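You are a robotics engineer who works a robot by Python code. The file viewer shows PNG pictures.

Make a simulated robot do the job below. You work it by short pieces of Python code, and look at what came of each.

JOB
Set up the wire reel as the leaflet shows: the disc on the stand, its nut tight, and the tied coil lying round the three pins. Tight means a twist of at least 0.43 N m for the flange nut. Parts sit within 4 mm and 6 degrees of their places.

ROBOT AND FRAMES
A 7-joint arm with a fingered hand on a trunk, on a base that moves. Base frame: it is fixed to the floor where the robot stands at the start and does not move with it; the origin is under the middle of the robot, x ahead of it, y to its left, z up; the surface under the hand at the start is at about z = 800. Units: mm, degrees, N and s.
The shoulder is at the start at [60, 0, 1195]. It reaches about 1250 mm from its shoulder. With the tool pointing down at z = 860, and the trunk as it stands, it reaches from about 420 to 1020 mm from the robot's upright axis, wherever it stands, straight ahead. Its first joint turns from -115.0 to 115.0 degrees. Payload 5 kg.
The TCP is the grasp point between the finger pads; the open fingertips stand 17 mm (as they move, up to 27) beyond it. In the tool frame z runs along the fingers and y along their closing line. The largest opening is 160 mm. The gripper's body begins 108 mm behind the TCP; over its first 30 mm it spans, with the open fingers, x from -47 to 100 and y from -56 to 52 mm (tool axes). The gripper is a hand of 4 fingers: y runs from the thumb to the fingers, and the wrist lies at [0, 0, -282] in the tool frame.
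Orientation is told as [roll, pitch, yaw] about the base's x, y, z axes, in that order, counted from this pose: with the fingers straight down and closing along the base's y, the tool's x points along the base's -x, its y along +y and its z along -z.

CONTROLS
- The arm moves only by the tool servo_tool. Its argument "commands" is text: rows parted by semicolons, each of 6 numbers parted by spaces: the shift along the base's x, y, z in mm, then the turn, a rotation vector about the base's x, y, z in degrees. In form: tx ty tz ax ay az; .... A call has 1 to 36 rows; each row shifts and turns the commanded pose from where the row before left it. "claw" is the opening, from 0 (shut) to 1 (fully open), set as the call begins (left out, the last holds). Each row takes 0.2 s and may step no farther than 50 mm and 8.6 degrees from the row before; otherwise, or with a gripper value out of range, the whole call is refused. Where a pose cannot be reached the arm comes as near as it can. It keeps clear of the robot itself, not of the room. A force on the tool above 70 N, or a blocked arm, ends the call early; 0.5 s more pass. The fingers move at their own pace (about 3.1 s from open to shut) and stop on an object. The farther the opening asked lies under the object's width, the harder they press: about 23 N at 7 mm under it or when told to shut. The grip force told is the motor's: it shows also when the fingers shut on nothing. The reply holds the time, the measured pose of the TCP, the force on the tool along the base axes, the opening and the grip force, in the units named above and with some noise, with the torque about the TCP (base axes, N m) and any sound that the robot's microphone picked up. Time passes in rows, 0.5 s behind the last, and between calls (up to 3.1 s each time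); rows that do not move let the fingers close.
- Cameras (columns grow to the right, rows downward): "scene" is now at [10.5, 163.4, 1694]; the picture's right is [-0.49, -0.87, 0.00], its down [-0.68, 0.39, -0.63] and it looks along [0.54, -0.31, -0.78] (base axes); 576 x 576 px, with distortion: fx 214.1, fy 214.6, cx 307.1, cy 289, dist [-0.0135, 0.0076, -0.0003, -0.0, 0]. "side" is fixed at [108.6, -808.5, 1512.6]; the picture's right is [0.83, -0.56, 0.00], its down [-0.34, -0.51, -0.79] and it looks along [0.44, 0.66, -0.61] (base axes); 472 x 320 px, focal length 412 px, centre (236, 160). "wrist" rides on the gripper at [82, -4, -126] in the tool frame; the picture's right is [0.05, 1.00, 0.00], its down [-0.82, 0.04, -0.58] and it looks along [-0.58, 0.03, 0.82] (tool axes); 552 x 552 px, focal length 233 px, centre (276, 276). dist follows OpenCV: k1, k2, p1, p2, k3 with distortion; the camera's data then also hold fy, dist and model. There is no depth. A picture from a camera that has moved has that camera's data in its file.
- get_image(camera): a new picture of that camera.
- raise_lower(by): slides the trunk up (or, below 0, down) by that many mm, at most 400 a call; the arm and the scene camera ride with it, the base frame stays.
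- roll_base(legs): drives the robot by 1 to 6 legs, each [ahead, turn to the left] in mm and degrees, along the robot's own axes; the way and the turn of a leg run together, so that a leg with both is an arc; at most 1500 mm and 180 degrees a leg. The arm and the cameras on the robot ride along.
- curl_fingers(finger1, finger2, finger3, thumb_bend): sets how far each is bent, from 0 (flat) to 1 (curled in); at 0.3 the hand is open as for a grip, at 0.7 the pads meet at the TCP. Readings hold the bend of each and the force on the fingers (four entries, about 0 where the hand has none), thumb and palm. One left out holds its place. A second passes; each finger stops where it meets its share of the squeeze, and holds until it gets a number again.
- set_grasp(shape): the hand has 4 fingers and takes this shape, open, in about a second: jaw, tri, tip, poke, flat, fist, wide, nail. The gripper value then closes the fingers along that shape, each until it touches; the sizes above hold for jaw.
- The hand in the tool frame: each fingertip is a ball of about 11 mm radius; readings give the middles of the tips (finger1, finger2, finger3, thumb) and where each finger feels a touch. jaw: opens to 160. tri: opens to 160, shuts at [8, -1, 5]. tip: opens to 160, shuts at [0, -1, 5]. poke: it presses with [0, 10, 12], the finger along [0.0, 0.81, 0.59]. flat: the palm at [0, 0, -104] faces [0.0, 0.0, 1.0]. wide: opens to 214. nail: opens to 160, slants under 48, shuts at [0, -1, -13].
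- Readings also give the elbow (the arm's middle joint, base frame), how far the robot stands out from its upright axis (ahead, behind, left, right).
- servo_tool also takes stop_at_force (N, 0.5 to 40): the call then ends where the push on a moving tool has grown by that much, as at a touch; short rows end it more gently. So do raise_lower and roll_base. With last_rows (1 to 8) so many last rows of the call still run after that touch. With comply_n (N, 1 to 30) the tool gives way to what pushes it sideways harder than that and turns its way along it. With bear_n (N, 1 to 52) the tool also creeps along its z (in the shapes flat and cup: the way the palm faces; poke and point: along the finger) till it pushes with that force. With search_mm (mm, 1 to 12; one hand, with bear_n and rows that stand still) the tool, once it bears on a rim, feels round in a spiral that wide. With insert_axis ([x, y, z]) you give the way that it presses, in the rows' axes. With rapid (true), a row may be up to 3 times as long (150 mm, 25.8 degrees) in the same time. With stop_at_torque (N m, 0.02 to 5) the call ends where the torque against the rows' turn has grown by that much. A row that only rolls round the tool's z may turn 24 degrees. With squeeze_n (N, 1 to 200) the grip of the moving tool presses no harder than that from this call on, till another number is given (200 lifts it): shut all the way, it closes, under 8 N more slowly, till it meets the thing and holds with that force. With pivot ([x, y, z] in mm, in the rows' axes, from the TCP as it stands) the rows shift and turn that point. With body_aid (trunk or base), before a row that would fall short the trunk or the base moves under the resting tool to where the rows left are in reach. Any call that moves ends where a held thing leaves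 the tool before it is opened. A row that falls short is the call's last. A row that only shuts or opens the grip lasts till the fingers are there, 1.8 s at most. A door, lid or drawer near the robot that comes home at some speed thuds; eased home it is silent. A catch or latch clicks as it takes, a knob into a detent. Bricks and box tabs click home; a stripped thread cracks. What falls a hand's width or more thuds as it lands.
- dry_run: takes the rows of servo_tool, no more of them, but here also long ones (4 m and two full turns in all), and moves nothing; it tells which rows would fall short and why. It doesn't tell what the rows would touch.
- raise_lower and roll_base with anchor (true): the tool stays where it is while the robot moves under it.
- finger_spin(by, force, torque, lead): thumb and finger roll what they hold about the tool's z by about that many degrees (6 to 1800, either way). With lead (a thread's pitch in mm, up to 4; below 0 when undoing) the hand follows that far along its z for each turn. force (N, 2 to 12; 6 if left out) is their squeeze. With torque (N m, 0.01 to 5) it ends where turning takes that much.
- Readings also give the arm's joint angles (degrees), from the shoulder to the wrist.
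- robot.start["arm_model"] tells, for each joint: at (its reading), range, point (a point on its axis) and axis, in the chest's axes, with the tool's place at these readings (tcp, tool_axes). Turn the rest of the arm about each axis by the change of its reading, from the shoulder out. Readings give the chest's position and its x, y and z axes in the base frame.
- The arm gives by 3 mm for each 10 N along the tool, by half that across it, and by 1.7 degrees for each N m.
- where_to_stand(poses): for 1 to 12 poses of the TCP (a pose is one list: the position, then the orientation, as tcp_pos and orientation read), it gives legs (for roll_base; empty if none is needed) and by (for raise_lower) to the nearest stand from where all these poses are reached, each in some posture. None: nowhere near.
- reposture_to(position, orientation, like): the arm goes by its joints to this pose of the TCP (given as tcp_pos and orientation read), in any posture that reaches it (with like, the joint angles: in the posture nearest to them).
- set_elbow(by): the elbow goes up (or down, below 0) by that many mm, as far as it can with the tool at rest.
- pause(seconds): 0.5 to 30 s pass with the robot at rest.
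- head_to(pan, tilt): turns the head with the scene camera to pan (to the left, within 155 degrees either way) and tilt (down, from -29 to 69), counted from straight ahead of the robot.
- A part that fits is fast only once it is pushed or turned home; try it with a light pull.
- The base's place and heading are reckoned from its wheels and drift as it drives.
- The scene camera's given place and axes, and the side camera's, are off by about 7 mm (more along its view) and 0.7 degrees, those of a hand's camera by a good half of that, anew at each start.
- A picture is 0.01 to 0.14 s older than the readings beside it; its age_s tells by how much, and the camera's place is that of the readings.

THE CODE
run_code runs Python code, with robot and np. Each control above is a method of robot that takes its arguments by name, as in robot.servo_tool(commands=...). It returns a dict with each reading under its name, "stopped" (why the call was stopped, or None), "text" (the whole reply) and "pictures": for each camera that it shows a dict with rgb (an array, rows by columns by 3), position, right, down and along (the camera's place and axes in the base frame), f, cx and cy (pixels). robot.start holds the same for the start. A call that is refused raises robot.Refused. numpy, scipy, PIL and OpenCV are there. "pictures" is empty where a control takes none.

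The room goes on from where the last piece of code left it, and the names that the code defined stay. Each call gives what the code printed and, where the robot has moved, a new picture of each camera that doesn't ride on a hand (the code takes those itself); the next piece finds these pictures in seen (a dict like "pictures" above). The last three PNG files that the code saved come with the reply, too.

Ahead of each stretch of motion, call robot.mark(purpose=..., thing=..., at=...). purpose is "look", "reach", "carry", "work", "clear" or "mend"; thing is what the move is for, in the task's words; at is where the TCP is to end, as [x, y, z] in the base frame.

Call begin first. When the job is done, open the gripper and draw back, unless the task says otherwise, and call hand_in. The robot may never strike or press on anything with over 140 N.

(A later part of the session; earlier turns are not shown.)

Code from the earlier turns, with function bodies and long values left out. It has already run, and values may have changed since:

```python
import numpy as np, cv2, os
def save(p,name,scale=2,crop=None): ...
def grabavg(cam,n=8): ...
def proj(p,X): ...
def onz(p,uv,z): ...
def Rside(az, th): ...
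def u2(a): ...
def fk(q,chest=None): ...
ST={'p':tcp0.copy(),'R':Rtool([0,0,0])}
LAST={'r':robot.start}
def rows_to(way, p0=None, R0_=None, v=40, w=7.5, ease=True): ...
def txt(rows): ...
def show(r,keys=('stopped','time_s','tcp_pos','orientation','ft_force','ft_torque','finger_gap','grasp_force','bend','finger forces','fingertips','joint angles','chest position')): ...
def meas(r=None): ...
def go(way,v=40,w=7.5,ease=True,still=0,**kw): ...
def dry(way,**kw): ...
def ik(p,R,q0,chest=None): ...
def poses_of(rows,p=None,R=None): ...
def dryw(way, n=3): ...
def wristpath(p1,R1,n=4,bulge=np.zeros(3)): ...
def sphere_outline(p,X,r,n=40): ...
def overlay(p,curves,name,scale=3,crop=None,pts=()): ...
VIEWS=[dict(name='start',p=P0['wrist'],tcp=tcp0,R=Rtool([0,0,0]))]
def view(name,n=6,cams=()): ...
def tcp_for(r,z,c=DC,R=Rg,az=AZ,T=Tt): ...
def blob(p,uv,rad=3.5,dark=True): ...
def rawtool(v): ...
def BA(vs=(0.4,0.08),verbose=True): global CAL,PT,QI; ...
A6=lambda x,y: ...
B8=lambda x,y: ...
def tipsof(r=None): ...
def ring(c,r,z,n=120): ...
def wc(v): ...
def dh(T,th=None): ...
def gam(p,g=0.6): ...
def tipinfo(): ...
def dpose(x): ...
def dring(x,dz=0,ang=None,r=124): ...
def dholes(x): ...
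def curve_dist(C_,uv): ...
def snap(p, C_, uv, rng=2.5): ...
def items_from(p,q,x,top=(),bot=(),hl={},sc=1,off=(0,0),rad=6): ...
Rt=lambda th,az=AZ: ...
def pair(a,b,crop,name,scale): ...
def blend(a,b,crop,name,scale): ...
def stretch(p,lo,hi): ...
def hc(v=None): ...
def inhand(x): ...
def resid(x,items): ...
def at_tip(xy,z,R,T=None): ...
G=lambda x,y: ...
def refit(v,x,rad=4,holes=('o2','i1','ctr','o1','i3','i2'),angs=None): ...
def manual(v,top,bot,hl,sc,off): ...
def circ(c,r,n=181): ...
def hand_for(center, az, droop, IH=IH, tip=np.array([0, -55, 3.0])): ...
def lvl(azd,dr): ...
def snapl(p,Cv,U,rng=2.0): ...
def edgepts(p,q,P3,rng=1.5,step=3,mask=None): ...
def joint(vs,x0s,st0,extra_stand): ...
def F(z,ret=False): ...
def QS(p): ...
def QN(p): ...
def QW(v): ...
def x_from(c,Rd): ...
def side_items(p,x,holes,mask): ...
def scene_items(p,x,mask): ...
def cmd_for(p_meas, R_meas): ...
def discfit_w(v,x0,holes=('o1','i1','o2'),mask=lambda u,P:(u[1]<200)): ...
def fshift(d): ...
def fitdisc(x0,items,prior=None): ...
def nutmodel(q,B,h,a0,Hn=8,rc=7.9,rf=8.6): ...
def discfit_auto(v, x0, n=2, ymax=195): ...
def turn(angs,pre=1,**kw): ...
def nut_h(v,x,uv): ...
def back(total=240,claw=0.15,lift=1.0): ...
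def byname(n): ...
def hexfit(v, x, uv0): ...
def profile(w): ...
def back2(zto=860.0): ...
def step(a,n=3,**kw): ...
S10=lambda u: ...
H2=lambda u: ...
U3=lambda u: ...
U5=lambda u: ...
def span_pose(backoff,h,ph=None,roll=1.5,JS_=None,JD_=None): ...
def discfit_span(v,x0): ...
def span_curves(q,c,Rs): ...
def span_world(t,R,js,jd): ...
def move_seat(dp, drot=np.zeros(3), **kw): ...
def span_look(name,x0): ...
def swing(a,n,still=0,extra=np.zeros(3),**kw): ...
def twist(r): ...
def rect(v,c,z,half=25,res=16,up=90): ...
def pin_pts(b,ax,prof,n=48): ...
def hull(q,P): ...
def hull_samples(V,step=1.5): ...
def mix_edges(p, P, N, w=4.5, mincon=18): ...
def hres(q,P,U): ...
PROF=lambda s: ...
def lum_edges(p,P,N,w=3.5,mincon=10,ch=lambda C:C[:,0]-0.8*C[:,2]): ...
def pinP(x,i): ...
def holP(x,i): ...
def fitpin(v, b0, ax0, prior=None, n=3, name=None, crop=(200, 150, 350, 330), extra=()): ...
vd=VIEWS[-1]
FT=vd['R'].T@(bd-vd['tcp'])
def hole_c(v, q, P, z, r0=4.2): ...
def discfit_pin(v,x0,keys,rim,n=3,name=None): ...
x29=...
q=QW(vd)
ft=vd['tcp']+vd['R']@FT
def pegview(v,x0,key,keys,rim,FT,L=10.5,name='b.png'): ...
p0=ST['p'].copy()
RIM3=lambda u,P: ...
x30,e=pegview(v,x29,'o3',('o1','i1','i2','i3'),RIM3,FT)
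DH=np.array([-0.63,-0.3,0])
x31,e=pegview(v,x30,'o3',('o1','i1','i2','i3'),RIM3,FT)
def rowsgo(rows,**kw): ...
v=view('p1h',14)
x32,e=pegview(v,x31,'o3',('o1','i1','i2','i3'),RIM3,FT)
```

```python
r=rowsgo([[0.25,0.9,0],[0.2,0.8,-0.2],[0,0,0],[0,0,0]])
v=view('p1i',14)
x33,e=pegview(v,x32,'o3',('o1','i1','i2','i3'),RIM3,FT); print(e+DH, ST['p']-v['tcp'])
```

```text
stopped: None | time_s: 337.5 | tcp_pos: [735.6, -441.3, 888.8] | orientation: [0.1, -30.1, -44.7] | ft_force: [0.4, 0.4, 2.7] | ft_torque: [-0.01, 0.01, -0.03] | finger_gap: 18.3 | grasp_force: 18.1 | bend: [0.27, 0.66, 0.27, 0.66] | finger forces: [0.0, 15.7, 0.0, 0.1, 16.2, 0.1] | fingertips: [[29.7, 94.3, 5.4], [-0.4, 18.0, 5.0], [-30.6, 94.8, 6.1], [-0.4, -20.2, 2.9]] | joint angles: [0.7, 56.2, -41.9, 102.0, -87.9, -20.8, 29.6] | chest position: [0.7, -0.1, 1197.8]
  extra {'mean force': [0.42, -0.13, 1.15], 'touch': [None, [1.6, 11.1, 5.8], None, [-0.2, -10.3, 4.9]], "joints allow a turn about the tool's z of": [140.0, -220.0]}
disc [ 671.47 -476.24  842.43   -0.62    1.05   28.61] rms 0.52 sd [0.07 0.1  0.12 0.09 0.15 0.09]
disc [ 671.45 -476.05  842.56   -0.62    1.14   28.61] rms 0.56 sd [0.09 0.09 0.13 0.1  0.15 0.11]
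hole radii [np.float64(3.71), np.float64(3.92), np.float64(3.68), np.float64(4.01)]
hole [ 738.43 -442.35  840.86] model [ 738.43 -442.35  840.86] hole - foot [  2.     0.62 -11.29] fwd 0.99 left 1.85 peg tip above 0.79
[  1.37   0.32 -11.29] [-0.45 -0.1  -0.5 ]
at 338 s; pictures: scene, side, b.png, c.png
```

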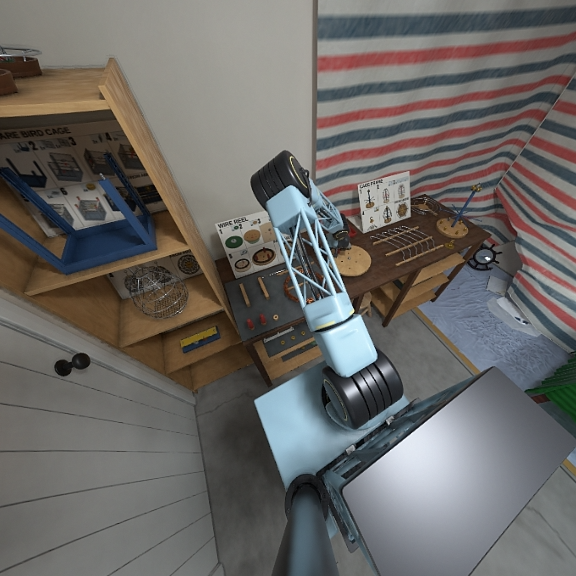

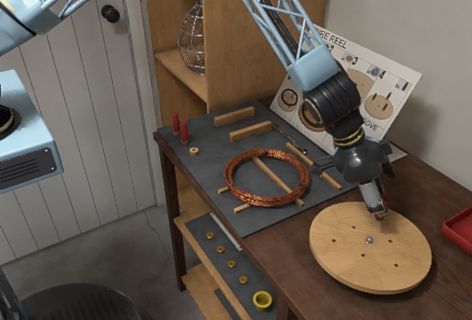

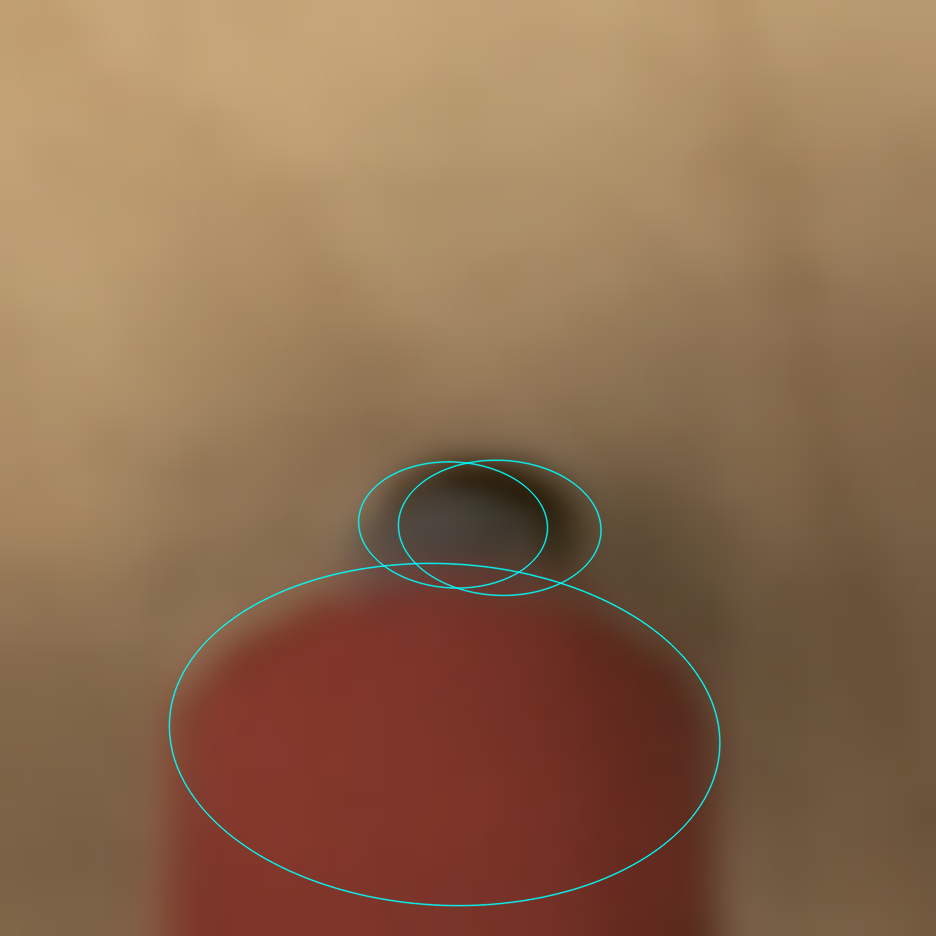

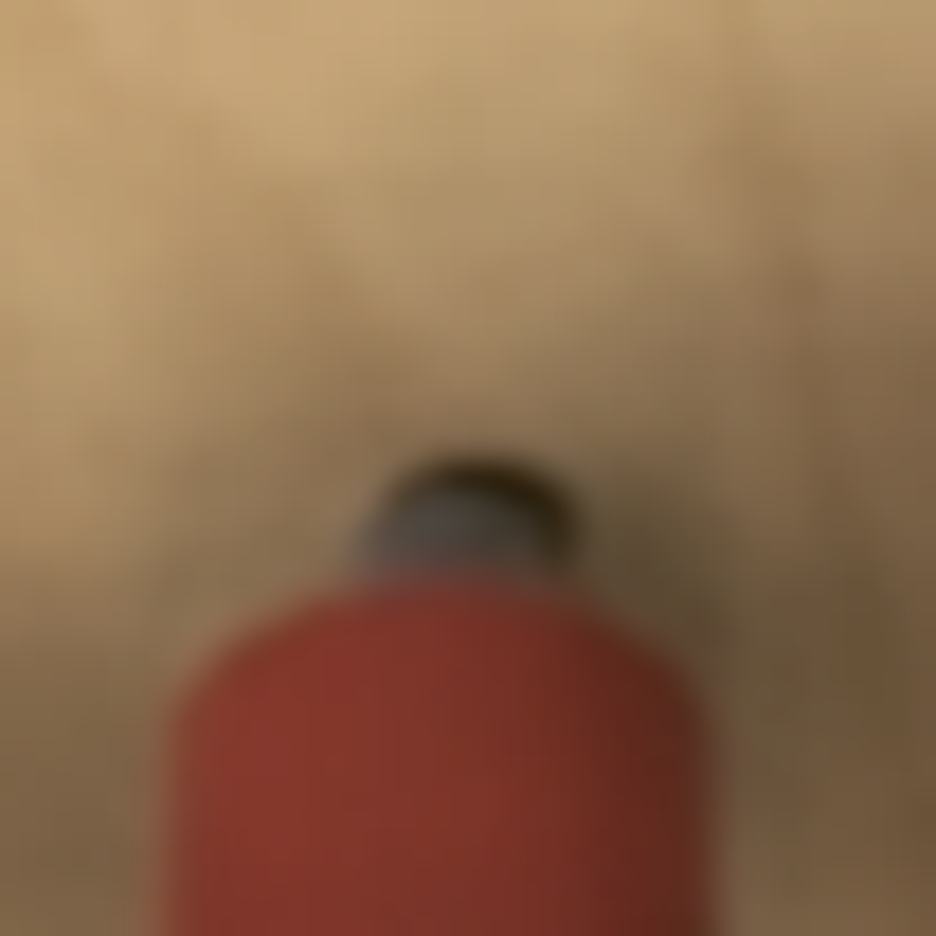

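```python
r=rowsgo([[0.55,0.45,0],[0.5,0.4,0],[0,0,0],[0,0,0]])
v=view('p1j',14)
x34,e=pegview(v,x33,'o3',('o1','i1','i2','i3'),RIM3,FT); print(e+DH, ST['p']-v['tcp'])
```

```text
stopped: None | time_s: 338.4 | tcp_pos: [737.0, -441.1, 890.0] | orientation: [-0.1, -30.0, -44.7] | ft_force: [-0.4, 0.4, -0.9] | ft_torque: [-0.01, -0.01, 0.0] | finger_gap: 18.2 | grasp_force: 17.9 | bend: [0.27, 0.66, 0.27, 0.66] | finger forces: [0.1, 15.5, 0.1, 0.0, 15.7, 0.1] | fingertips: [[29.7, 94.3, 5.4], [-0.4, 18.0, 5.0], [-30.6, 94.8, 6.1], [-0.4, -20.2, 2.9]] | joint angles: [0.6, 56.3, -42.0, 101.9, -88.3, -20.8, 30.2] | chest position: [0.8, -0.2, 1197.8]
  extra {'mean force': [-0.12, -0.11, -0.13], 'touch': [None, [0.9, 11.1, 6.4], None, [0.3, -9.9, 5.4]], "joints allow a turn about the tool's z of": [140.0, -220.0]}
disc [ 671.22 -476.83  842.89    0.17   -0.24   28.44] rms 1.27 sd [0.11 0.11 0.14 0.11 0.15 0.12]
disc [ 671.23 -476.93  842.83    0.14   -0.3    28.44] rms 0.55 sd [0.09 0.11 0.13 0.1  0.15 0.11]
hole radii [np.float64(3.6), np.float64(3.87), np.float64(3.65), np.float64(3.99)]
hole [ 738.33 -443.42  843.26] model [ 738.33 -443.42  843.26] hole - foot [  0.62  -0.62 -10.08] fwd 0.87 left -0.0 peg tip above -0.42
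[ -0.01  -0.92 -10.08] [-0.8   0.55 -1.7 ]
at 338 s; pictures: scene, side, b.png, c.png
```

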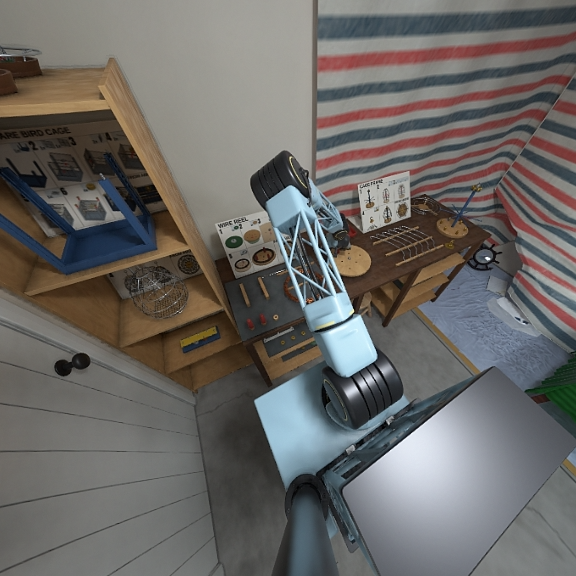

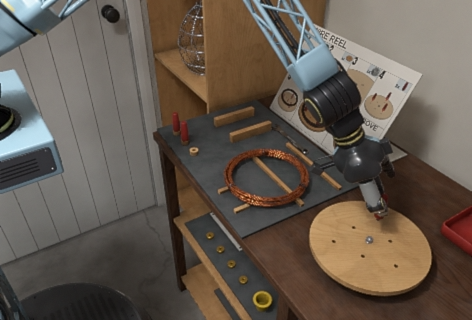

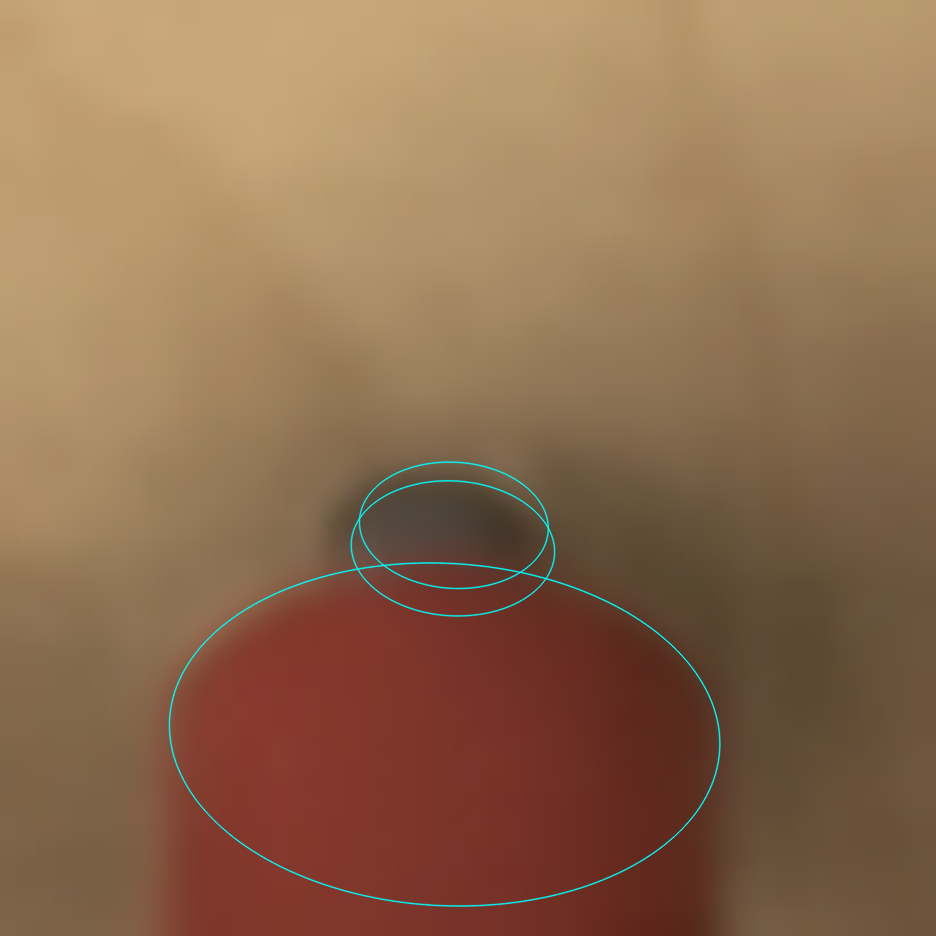

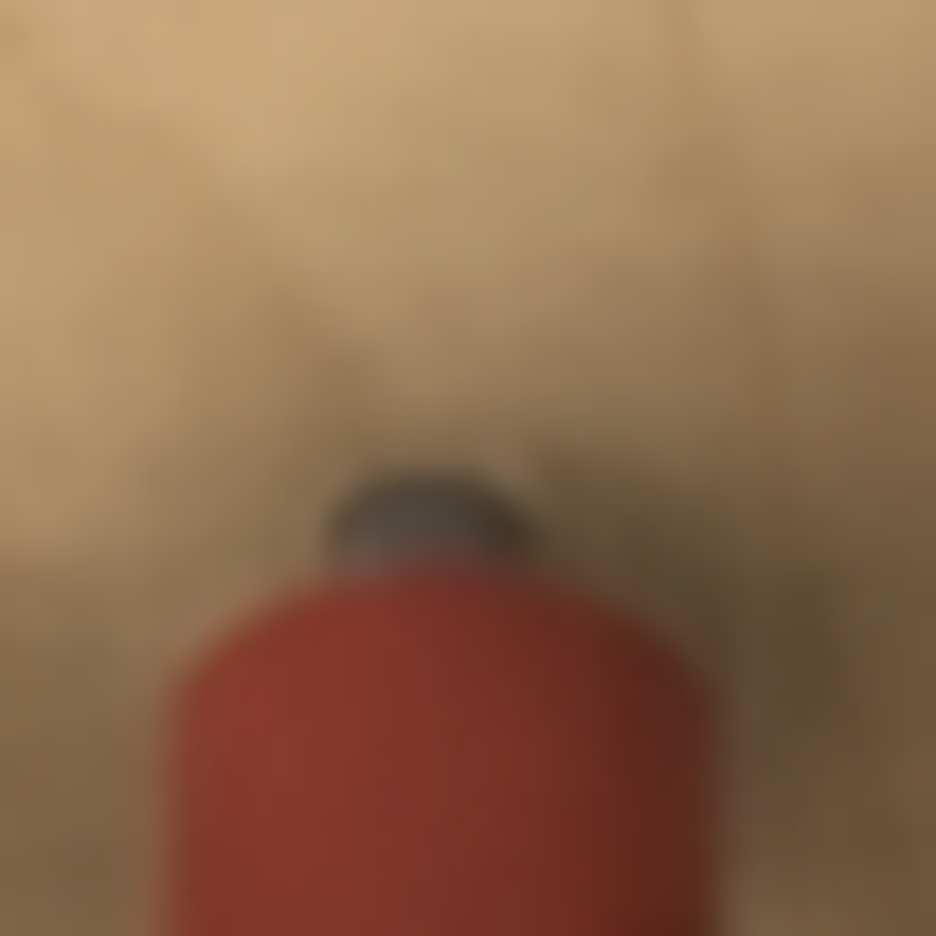

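```python
r=rowsgo([[0,-0.1,-1.0]]*3+[[0,0,-1.5]]*9,stop_at_force=6)
v=view('p1k',14)
x35,e=pegview(v,x34,'o3',('o1','i1','i2','i3'),RIM3,FT); print(e+DH, ST['p']-v['tcp']); save(gam(v['p'],0.8),'a.png',2)
```

```text
stopped: stopped in row 12: the force on the tool changed by as much as was asked; the commanded pose now lies on the row's line, as far along as the tool got | time_s: 341.4 | tcp_pos: [736.5, -441.6, 877.9] | orientation: [-0.2, -30.0, -44.7] | ft_force: [0.6, -0.3, 0.9] | ft_torque: [0.01, 0.01, 0.03] | finger_gap: 18.2 | grasp_force: 17.0 | bend: [0.27, 0.66, 0.27, 0.66] | finger forces: [0.0, 16.2, 0.0, 0.0, 16.2, 0.0] | fingertips: [[29.7, 94.3, 5.4], [-0.4, 18.0, 5.0], [-30.6, 94.8, 6.1], [-0.4, -20.2, 2.9]] | joint angles: [1.1, 57.2, -41.1, 101.6, -86.0, -20.4, 28.1] | chest position: [0.6, -0.1, 1197.7]
  extra {'touch': [None, [0.8, 10.1, 5.8], None, [-0.6, -9.7, 4.5]], "joints allow a turn about the tool's z of": [140.0, -220.0], 'stopped in row 12': "the force on the tool changed by as much as was asked; the commanded pose now lies on the row's line, as far along as the tool got"}
disc [ 670.69 -477.29  844.14   -0.76    1.87   28.52] rms 2.25 sd [0.07 0.09 0.12 0.11 0.2  0.1 ]
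disc [ 670.72 -477.2   844.26   -1.03    2.11   28.47] rms 0.54 sd [0.1  0.09 0.12 0.12 0.16 0.1 ]
hole radii [np.float64(3.72), np.float64(3.98), np.float64(3.72), np.float64(4.02)]
hole [ 737.74 -443.68  841.18] model [ 737.74 -443.68  841.18] hole - foot [ 0.58 -0.34 -0.06] fwd 0.65 left 0.16 peg tip above -10.44
[-0.05 -0.64 -0.06] [0. 0. 0.]
at 341 s; pictures: scene, side, b.png, c.png, a.png
```

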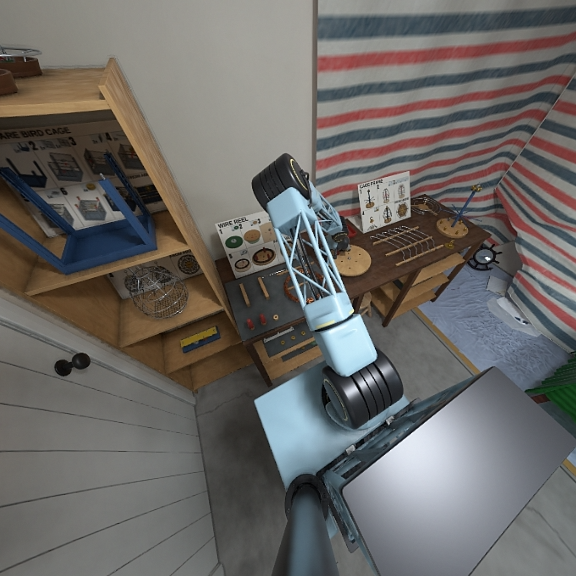

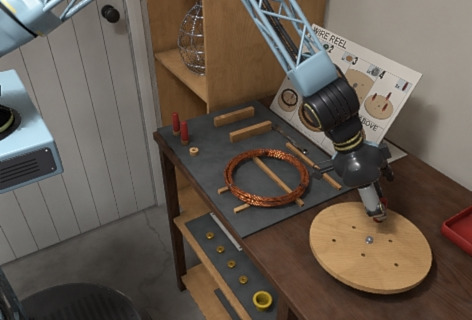

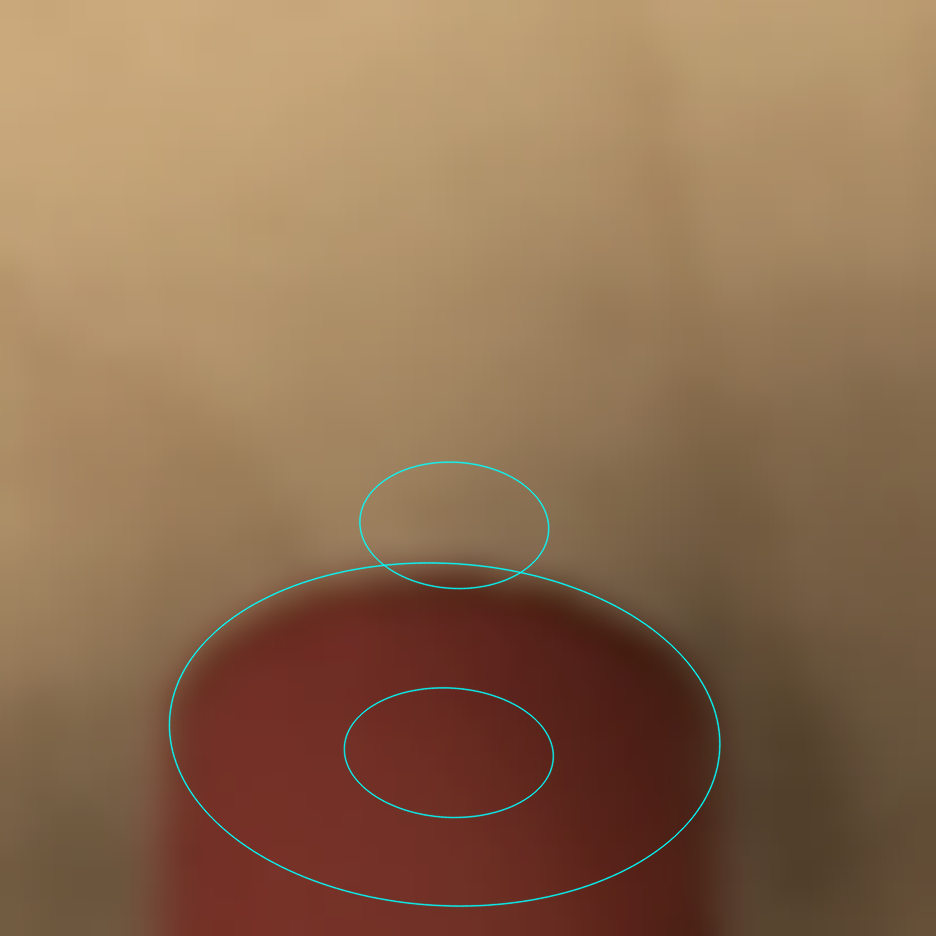

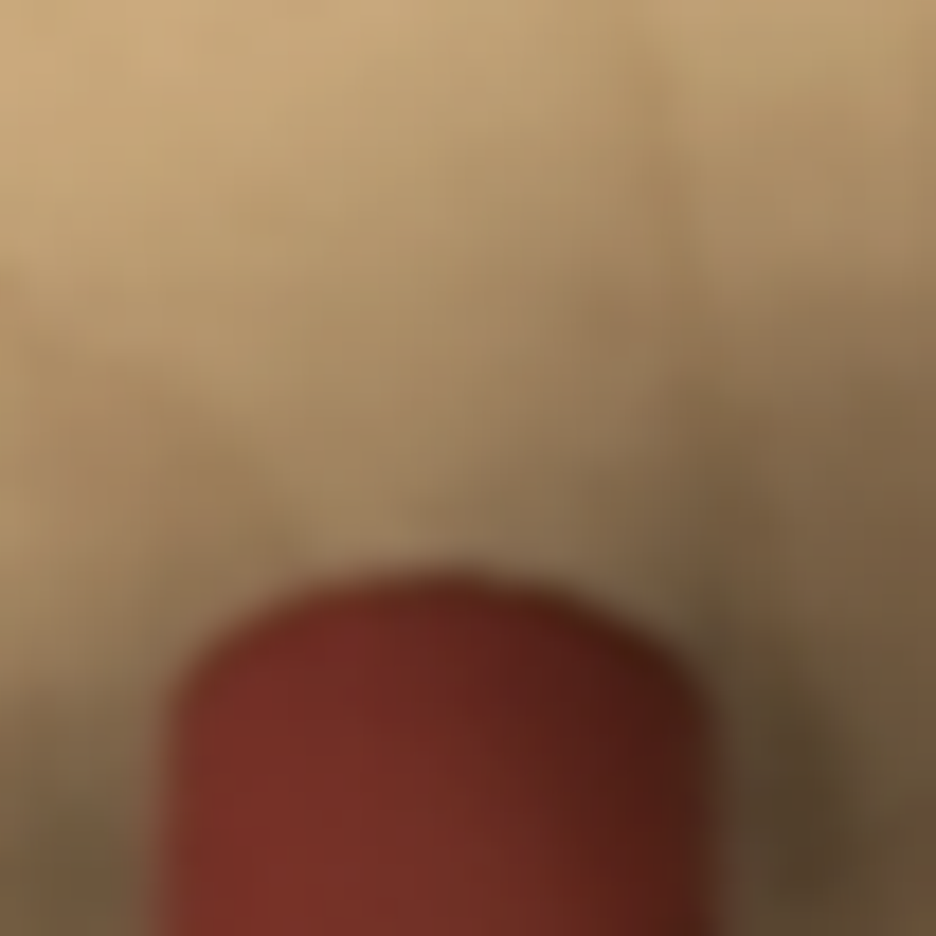

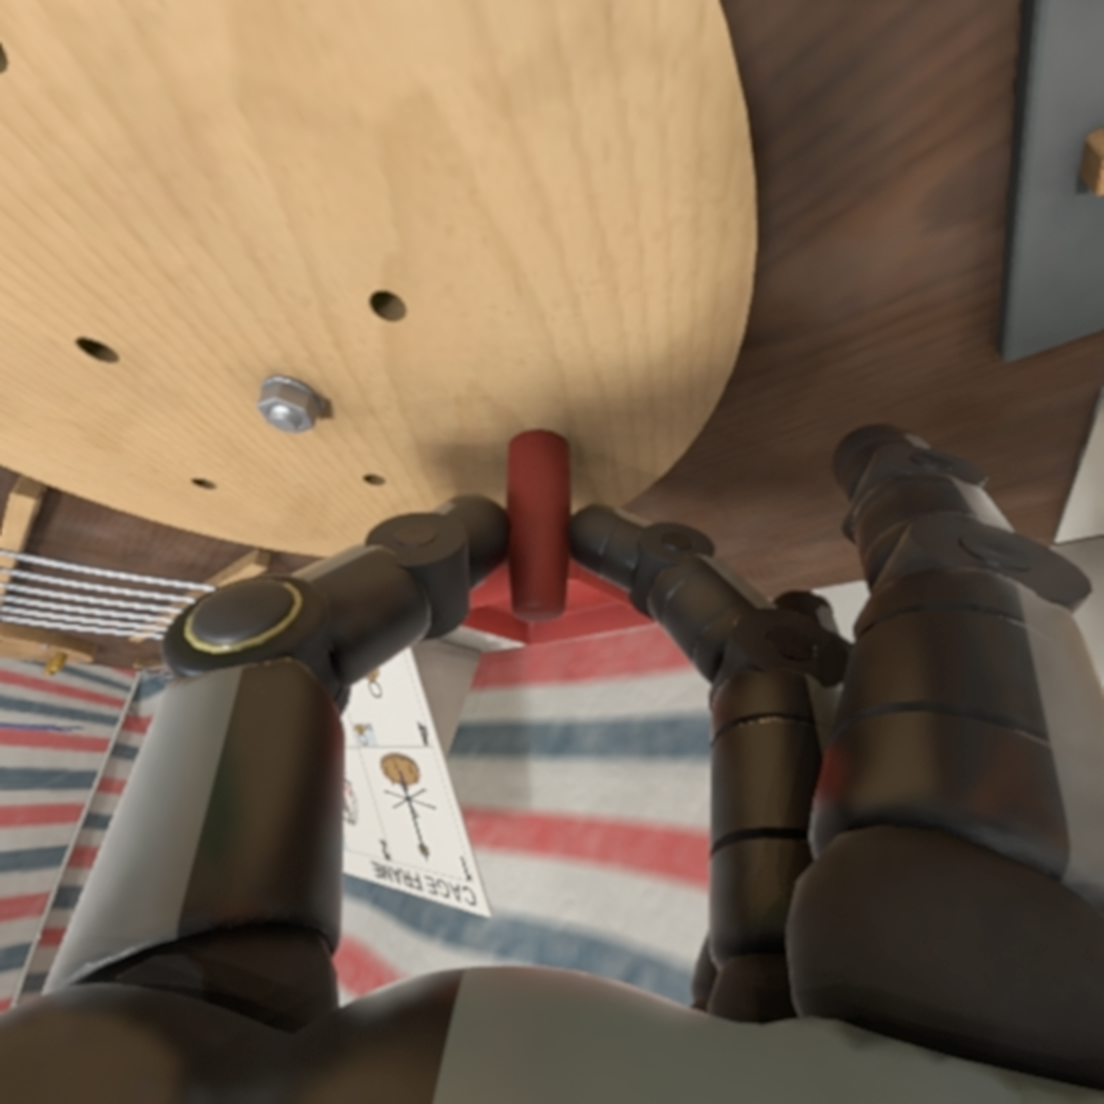

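```python
r=rowsgo([[0,0,-1.0]]*10,stop_at_force=15); print(r['text'][-400:])
v=view('p1l',8); x36,e=pegview(v,x35,'o3',('o1','i1','i2','i3'),RIM3,FT)
r=rowsgo([[0,0,1.2]]*8+[[0,0,0]]*2,stop_at_force=6); print(r['text'][-300:])
v=view('p1m',8); x37,e=pegview(v,x34,'o3',('o1','i1','i2','i3'),RIM3,FT); save(gam(v['p'],0.8),'a.png',2)
```

```text
stopped: stopped in row 10: the force on the tool changed by as much as was asked; the commanded pose now lies on the row's line, as far along as the tool got | time_s: 343.9 | tcp_pos: [737.9, -441.4, 877.5] | orientation: [-0.1, -30.0, -44.6] | ft_force: [-0.2, -0.3, 5.2] | ft_torque: [-0.04, 0.07, -0.02] | finger_gap: 18.7 | grasp_force: 17.7 | bend: [0.27, 0.66, 0.27, 0.66] | finger forces: [0.0, 16.9, 0.0, 0.1, 17.2, 0.0] | fingertips: [[29.7, 94.3, 5.4], [0.1, 19.3, 5.2], [-30.6, 94.8, 6.1], [-0.4, -20.2, 2.9]] | joint angles: [1.1, 57.2, -41.0, 101.5, -85.9, -20.3, 28.0] | chest position: [0.5, -0.0, 1197.7]
  extra {'touch': [None, [0.6, 10.5, 4.4], None, [0.3, -9.7, 5.1]], "joints allow a turn about the tool's z of": [140.0, -220.0], 'stopped in row 10': "the force on the tool changed by as much as was asked; the commanded pose now lies on the row's line, as far along as the tool got"}
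up): [-552.0, 438.0]
robot x, y, heading: [0.6, -0.3, 0.0]
stands out: [842.0, 310.0, 350.0, 490.0]
chest position: [0.5, -0.0, 1197.7]
chest axes: [[1.0, -0.0001, 0.0001], [0.0001, 1.0, -0.0001], [-0.0001, 0.0001, 1.0]]
head pan, tilt: [-29.6, 51.2]
stopped in row 10: the force on the tool changed by as much as was asked; the commanded pose now lies on the row's line, as far along as the tool got
disc [ 672.04 -477.25  844.35   -0.94    2.35   28.77] rms 0.54 sd [0.1  0.09 0.12 0.12 0.17 0.11]
disc [ 672.05 -477.31  844.31   -0.94    2.32   28.77] rms 0.5 sd [0.09 0.09 0.12 0.12 0.16 0.1 ]
hole radii [np.float64(3.71), np.float64(3.94), np.float64(3.7), np.float64(4.03)]
hole [ 738.89 -443.44  841.04] model [ 738.89 -443.44  841.04] hole - foot [ 0.28 -0.34  0.2 ] fwd 0.44 left -0.05 peg tip above -10.7
stopped: None | time_s: 346.0 | tcp_pos: [738.1, -440.9, 885.9] | orientation: [-0.1, -29.9, -44.7] | ft_force: [0.1, 0.5, -0.5] | ft_torque: [0.0, 0.01, 0.0] | finger_gap: 18.6 | grasp_force: 18.1 | bend: [0.27, 0.66, 0.27, 0.66] | finger forces: [0.0, 15.6, 0.0, 0.0, 16.1, 0.1] | fingertips: [[29.7, 94.3, 5.4], [0.5, 18.1, 4.4], [-30.6, 94.8, 6.1], [-0.4, -20.2, 2.9]] | joint angles: [0.9, 56.6, -41.5, 101.6, -87.8, -20.6, 29.6] | chest position: [0.7, -0.1, 1197.8]
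  extra {'mean force': [-0.08, -0.13, -0.64], 'touch': [None, [1.1, 11.2, 5.9], None, [-0.1, -9.6, 5.1]], "joints allow a turn about the tool's z of": [140.0, -220.0]}
about the tool's z of: [140.0, -220.0]
trunk travel left (down, up): [-552.0, 438.0]
robot x, y, heading: [0.6, -0.3, 0.0]
stands out: [842.0, 310.0, 350.0, 490.0]
chest position: [0.7, -0.1, 1197.8]
chest axes: [[1.0, 0.0, -0.0001], [0.0, 1.0, 0.0], [0.0001, 0.0, 1.0]]
head pan, tilt: [-29.6, 51.2]
disc [ 671.91 -476.67  843.25    0.21   -0.25   28.97] rms 0.52 sd [0.09 0.09 0.13 0.1  0.16 0.11]
disc [ 671.91 -476.71  843.23    0.2    -0.29   28.98] rms 0.51 sd [0.09 0.09 0.12 0.1  0.16 0.1 ]
hole radii [np.float64(3.68), np.float64(3.87), np.float64(3.68), np.float64(4.0)]
hole [ 738.69 -442.57  843.7 ] model [ 738.69 -442.57  843.7 ] hole - foot [-0.08 -0.01 -5.55] fwd -0.04 left -0.06 peg tip above -4.95
at 346 s; pictures: scene, side, b.png, c.png, a.png
```

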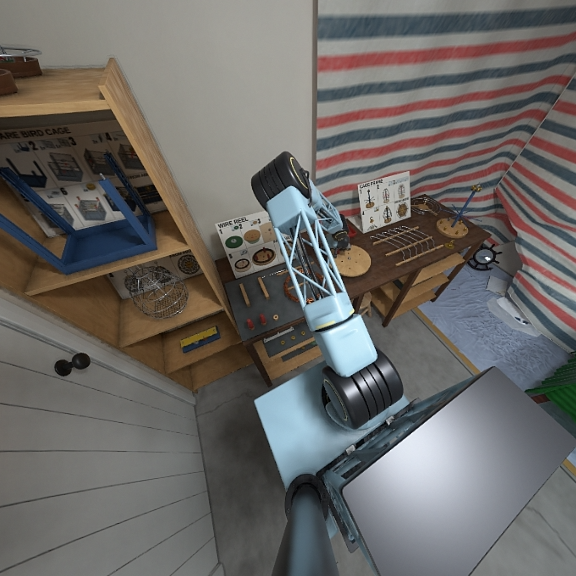

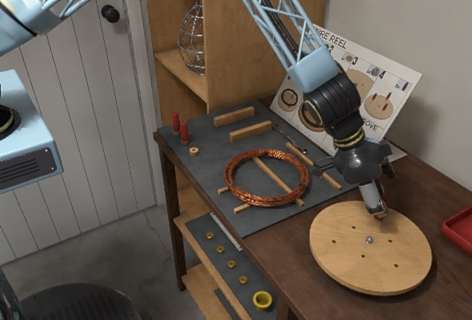

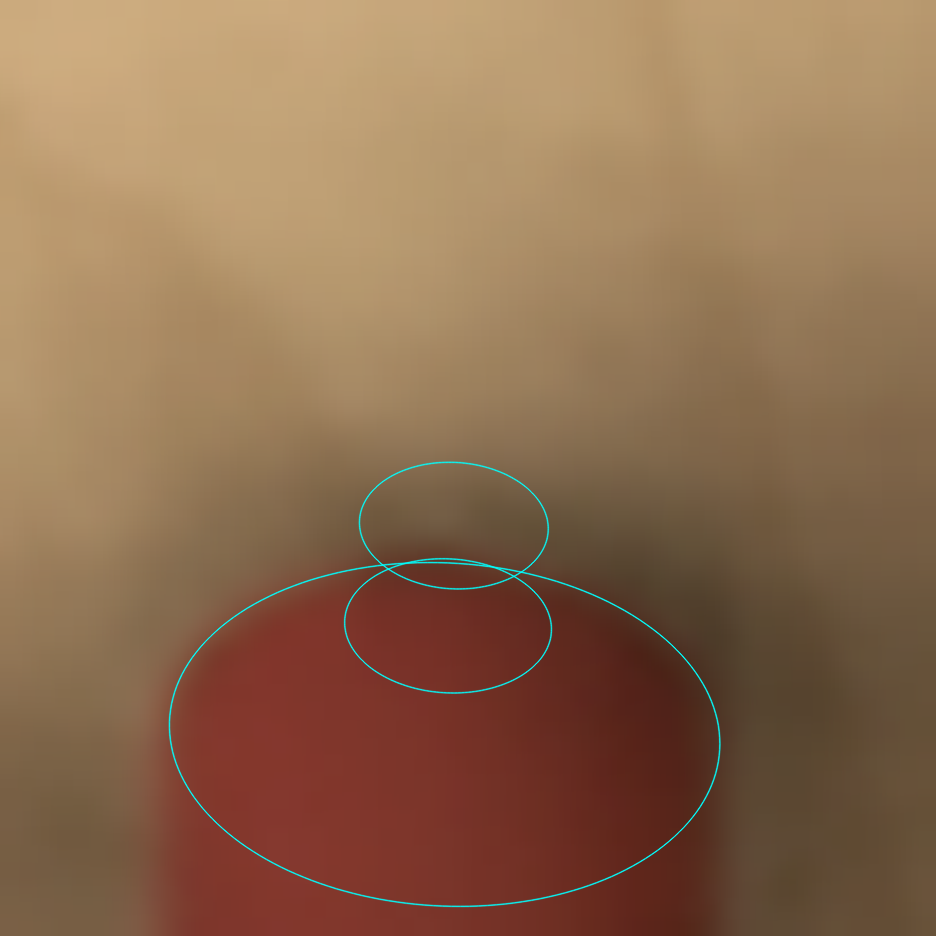

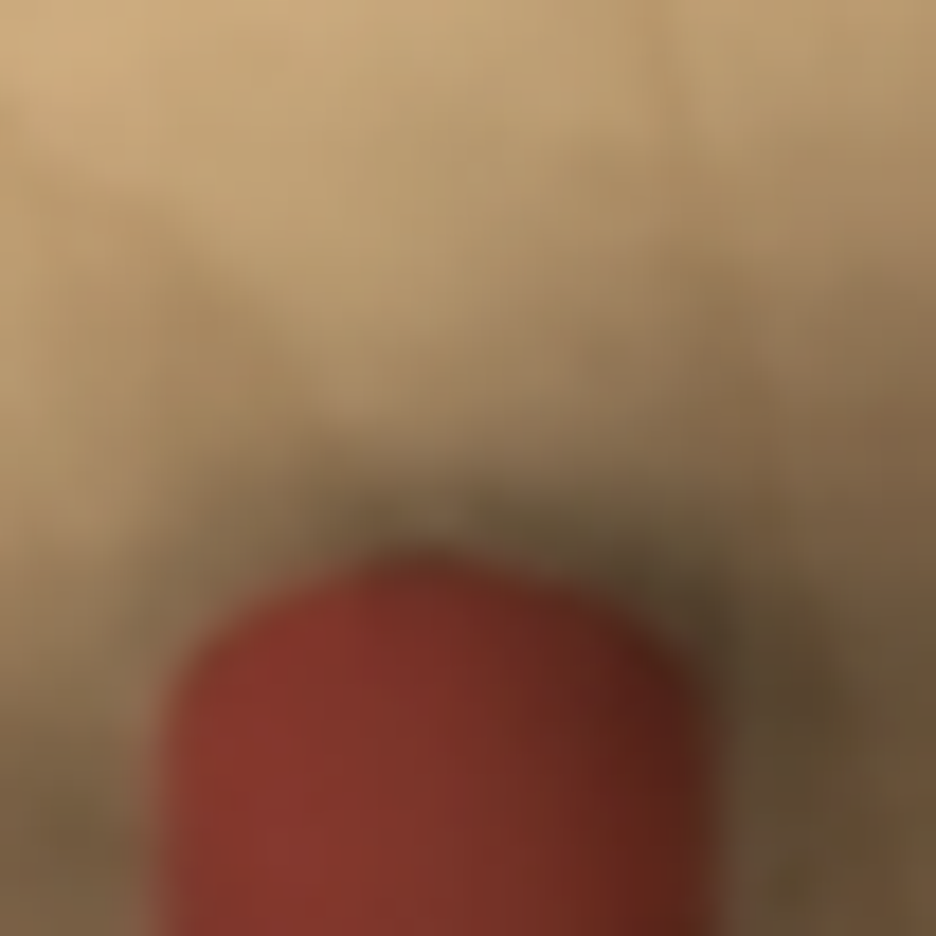

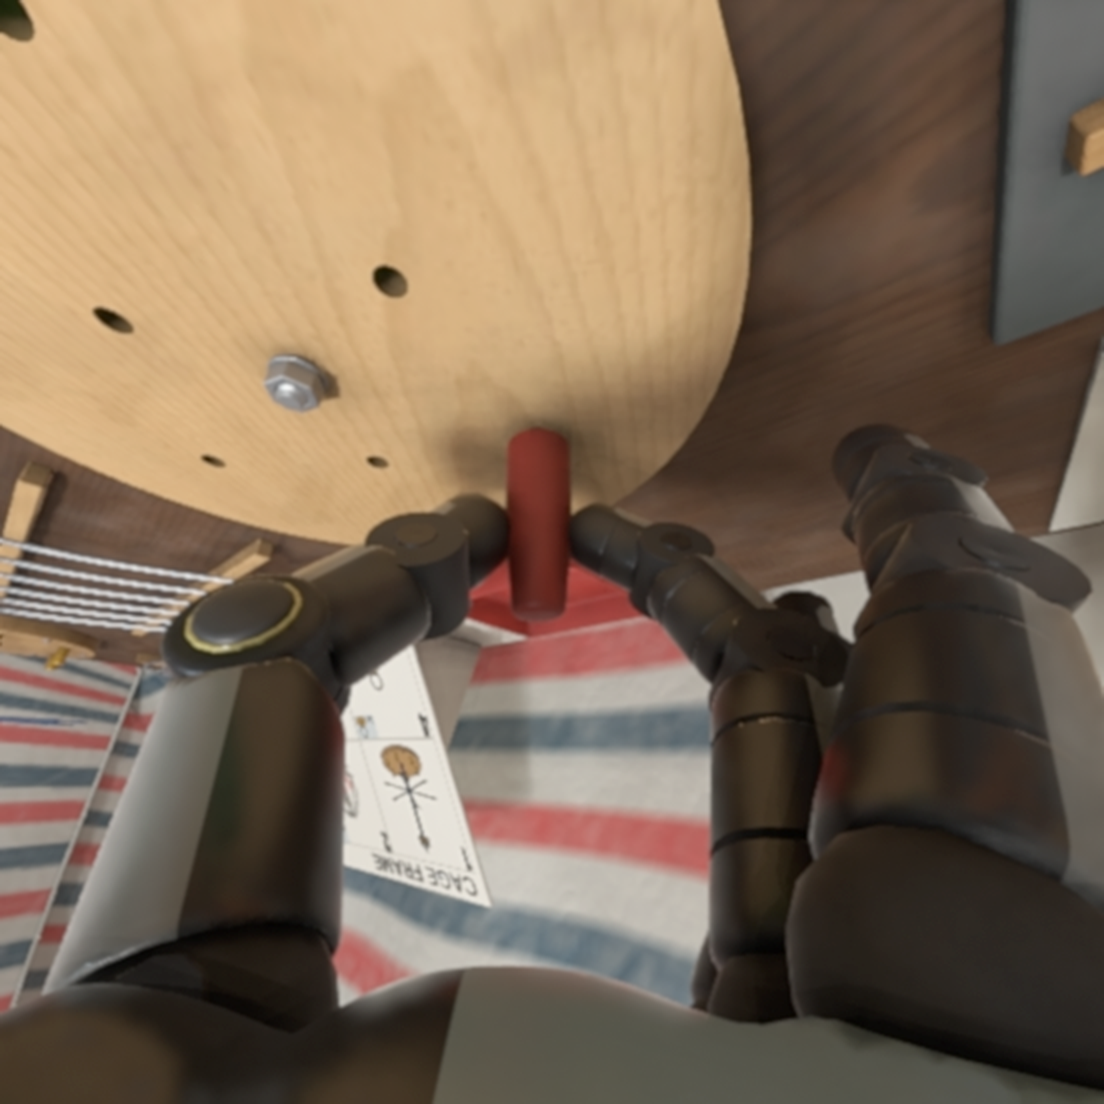

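```python
# rectify the leaflet from the stored hand-camera pictures (as it stood before it was brushed)
O=np.array([859.,-286,803]); ey=np.array([13.,427,0]); ey/=np.linalg.norm(ey); ez=np.array([0.43,0,0.903]); ez-=ez@ey*ey; ez/=np.linalg.norm(ez)
def leaf(q,img,res=2.2,W=430,Hh=300):
    u,w=np.meshgrid(np.arange(W*res)/res,np.arange(Hh*res)/res); P=O+(W-u)[...,None]*ey+(Hh-w)[...,None]*ez
    P=P.reshape(-1,3); U=proj(q,P); d=(P-q['position'])@q['along']; U[d<5]=-10
    U=U.reshape(u.shape+(2,)).astype(np.float32); return cv2.remap(img,U[...,0]-0.5,U[...,1]-0.5,cv2.INTER_CUBIC)
c4=O+55*ey+200*ez
cand=[]
for i,d in enumerate(VIEWS):
    try:
        q=QW(d); z=(c4-q['position'])@q['along']; u=proj(q,c4)
        if z>0 and 10<u[0]<542 and 10<u[1]<480: cand.append((round(z),i,d['name'],np.round(u)))
    except Exception as ex: pass
print(sorted(cand,key=lambda c:c[0]))
sd=grabavg('side',24); 
s1=byname('p1a')[0]['side']; save(gam(s1,0.9),'a.png',7,(265,20,425,180))
```

```text
[(328, 34, 'd1', array([293.,  13.])), (330, 38, 'd5', array([350.,  11.])), (377, 8, 'in2', array([344., 467.])), (380, 10, 'in4', array([344., 464.])), (381, 9, 'in3', array([344., 463.])), (382, 39, 'd6', array([363.,  29.])), (388, 19, 'in9', array([346., 476.])), (391, 6, 'in', array([362., 456.])), (392, 29, 'c3', array([334., 472.])), (393, 5, 'pre5', array([362., 455.])), (394, 32, 'c6', array([319., 469.])), (395, 28, 'c2', array([331., 468.])), (404, 17, 'pre6', array([354., 464.])), (405, 16, 'drag', array([332., 457.])), (415, 0, 'start', array([ 63., 373.])), (421, 33, 'c7', array([297., 446.])), (434, 4, 'pre4', array([347., 424.])), (446, 15, 'jaw', array([339., 414.])), (448, 2, 'pre2', array([341., 413.])), (448, 3, 'pre3', array([341., 413.])), (481, 1, 'pre', array([325., 391.]))]
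at 346 s; pictures: a.png
```

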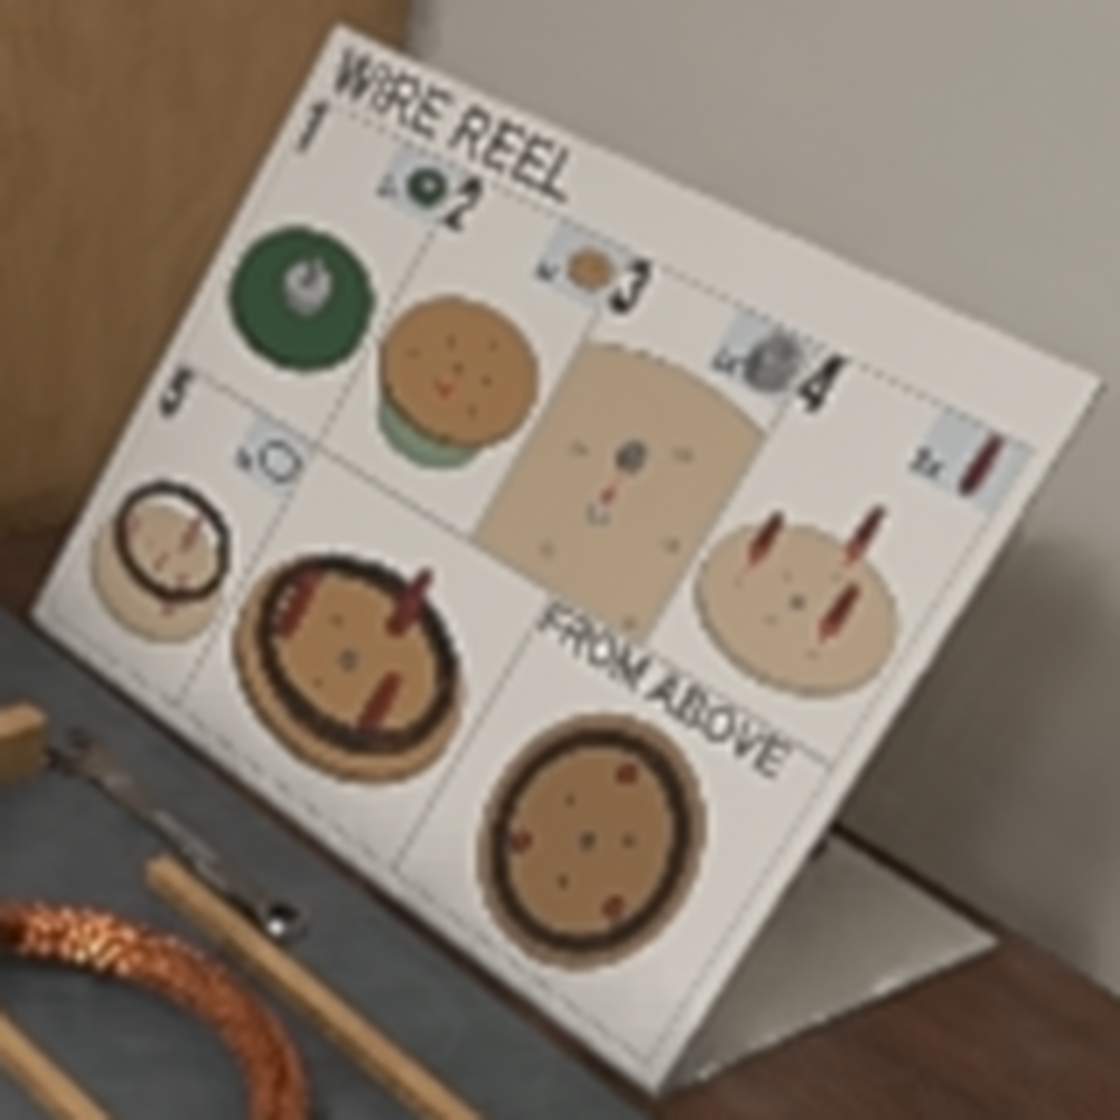

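```python
f=np.array([0.71,-0.70,0])
r=rowsgo([[0,0,-2.0]]*5+[np.array([0,0,-1.5])-0.12*f]*10+[[0,0,0]]*4,stop_at_force=28,last_rows=4,squeeze_n=23); print(r['text'][-300:])
v=view('p1n',8); x38,e=pegview(v,x36,'o3',('o1','i1','i2','i3'),RIM3,FT); save(gam(v['p'],0.8),'a.png',2)
```

```text
stopped: None | time_s: 350.2 | tcp_pos: [735.8, -441.8, 877.3] | orientation: [0.2, -30.2, -44.8] | ft_force: [-0.5, 0.3, 4.8] | ft_torque: [0.01, -0.04, -0.02] | finger_gap: 18.2 | grasp_force: 23.4 | bend: [0.27, 0.66, 0.27, 0.66] | finger forces: [0.0, 23.0, 0.0, 0.0, 22.1, 0.0] | fingertips: [[29.7, 94.3, 5.4], [-0.5, 18.1, 6.1], [-30.6, 94.8, 6.1], [0.4, -18.5, 2.8]] | joint angles: [1.4, 57.1, -40.6, 101.6, -85.1, -20.1, 27.1] | chest position: [0.5, 0.1, 1197.8]
  extra {'mean force': [0.25, 0.68, 5.17], 'touch': [None, [1.5, 10.6, 5.3], None, [-0.1, -10.4, 4.8]], "joints allow a turn about the tool's z of": [140.0, -220.0], 'a touch in row 14; it went on from row 16': ''}
4; it went on from row 16
trunk travel left (down, up): [-552.0, 438.0]
robot x, y, heading: [0.6, -0.3, 0.0]
stands out: [842.0, 310.0, 350.0, 490.0]
chest position: [0.5, 0.1, 1197.8]
chest axes: [[1.0, 0.0001, 0.0001], [-0.0001, 1.0, -0.0002], [-0.0001, 0.0002, 1.0]]
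head pan, tilt: [-29.6, 51.2]
disc [ 670.14 -477.8   844.16   -0.98    2.2    28.88] rms 0.5 sd [0.09 0.09 0.11 0.12 0.16 0.1 ]
disc [ 670.14 -477.8   844.16   -1.      2.19   28.88] rms 0.5 sd [0.09 0.09 0.11 0.11 0.16 0.1 ]
hole radii [np.float64(3.72), np.float64(3.93), np.float64(3.74), np.float64(4.01)]
hole [ 736.92 -443.8   841.01] model [ 736.92 -443.8   841.01] hole - foot [ 0.21 -0.33  0.37] fwd 0.38 left -0.09 peg tip above -10.87
at 350 s; pictures: scene, side, b.png, c.png, a.png
```

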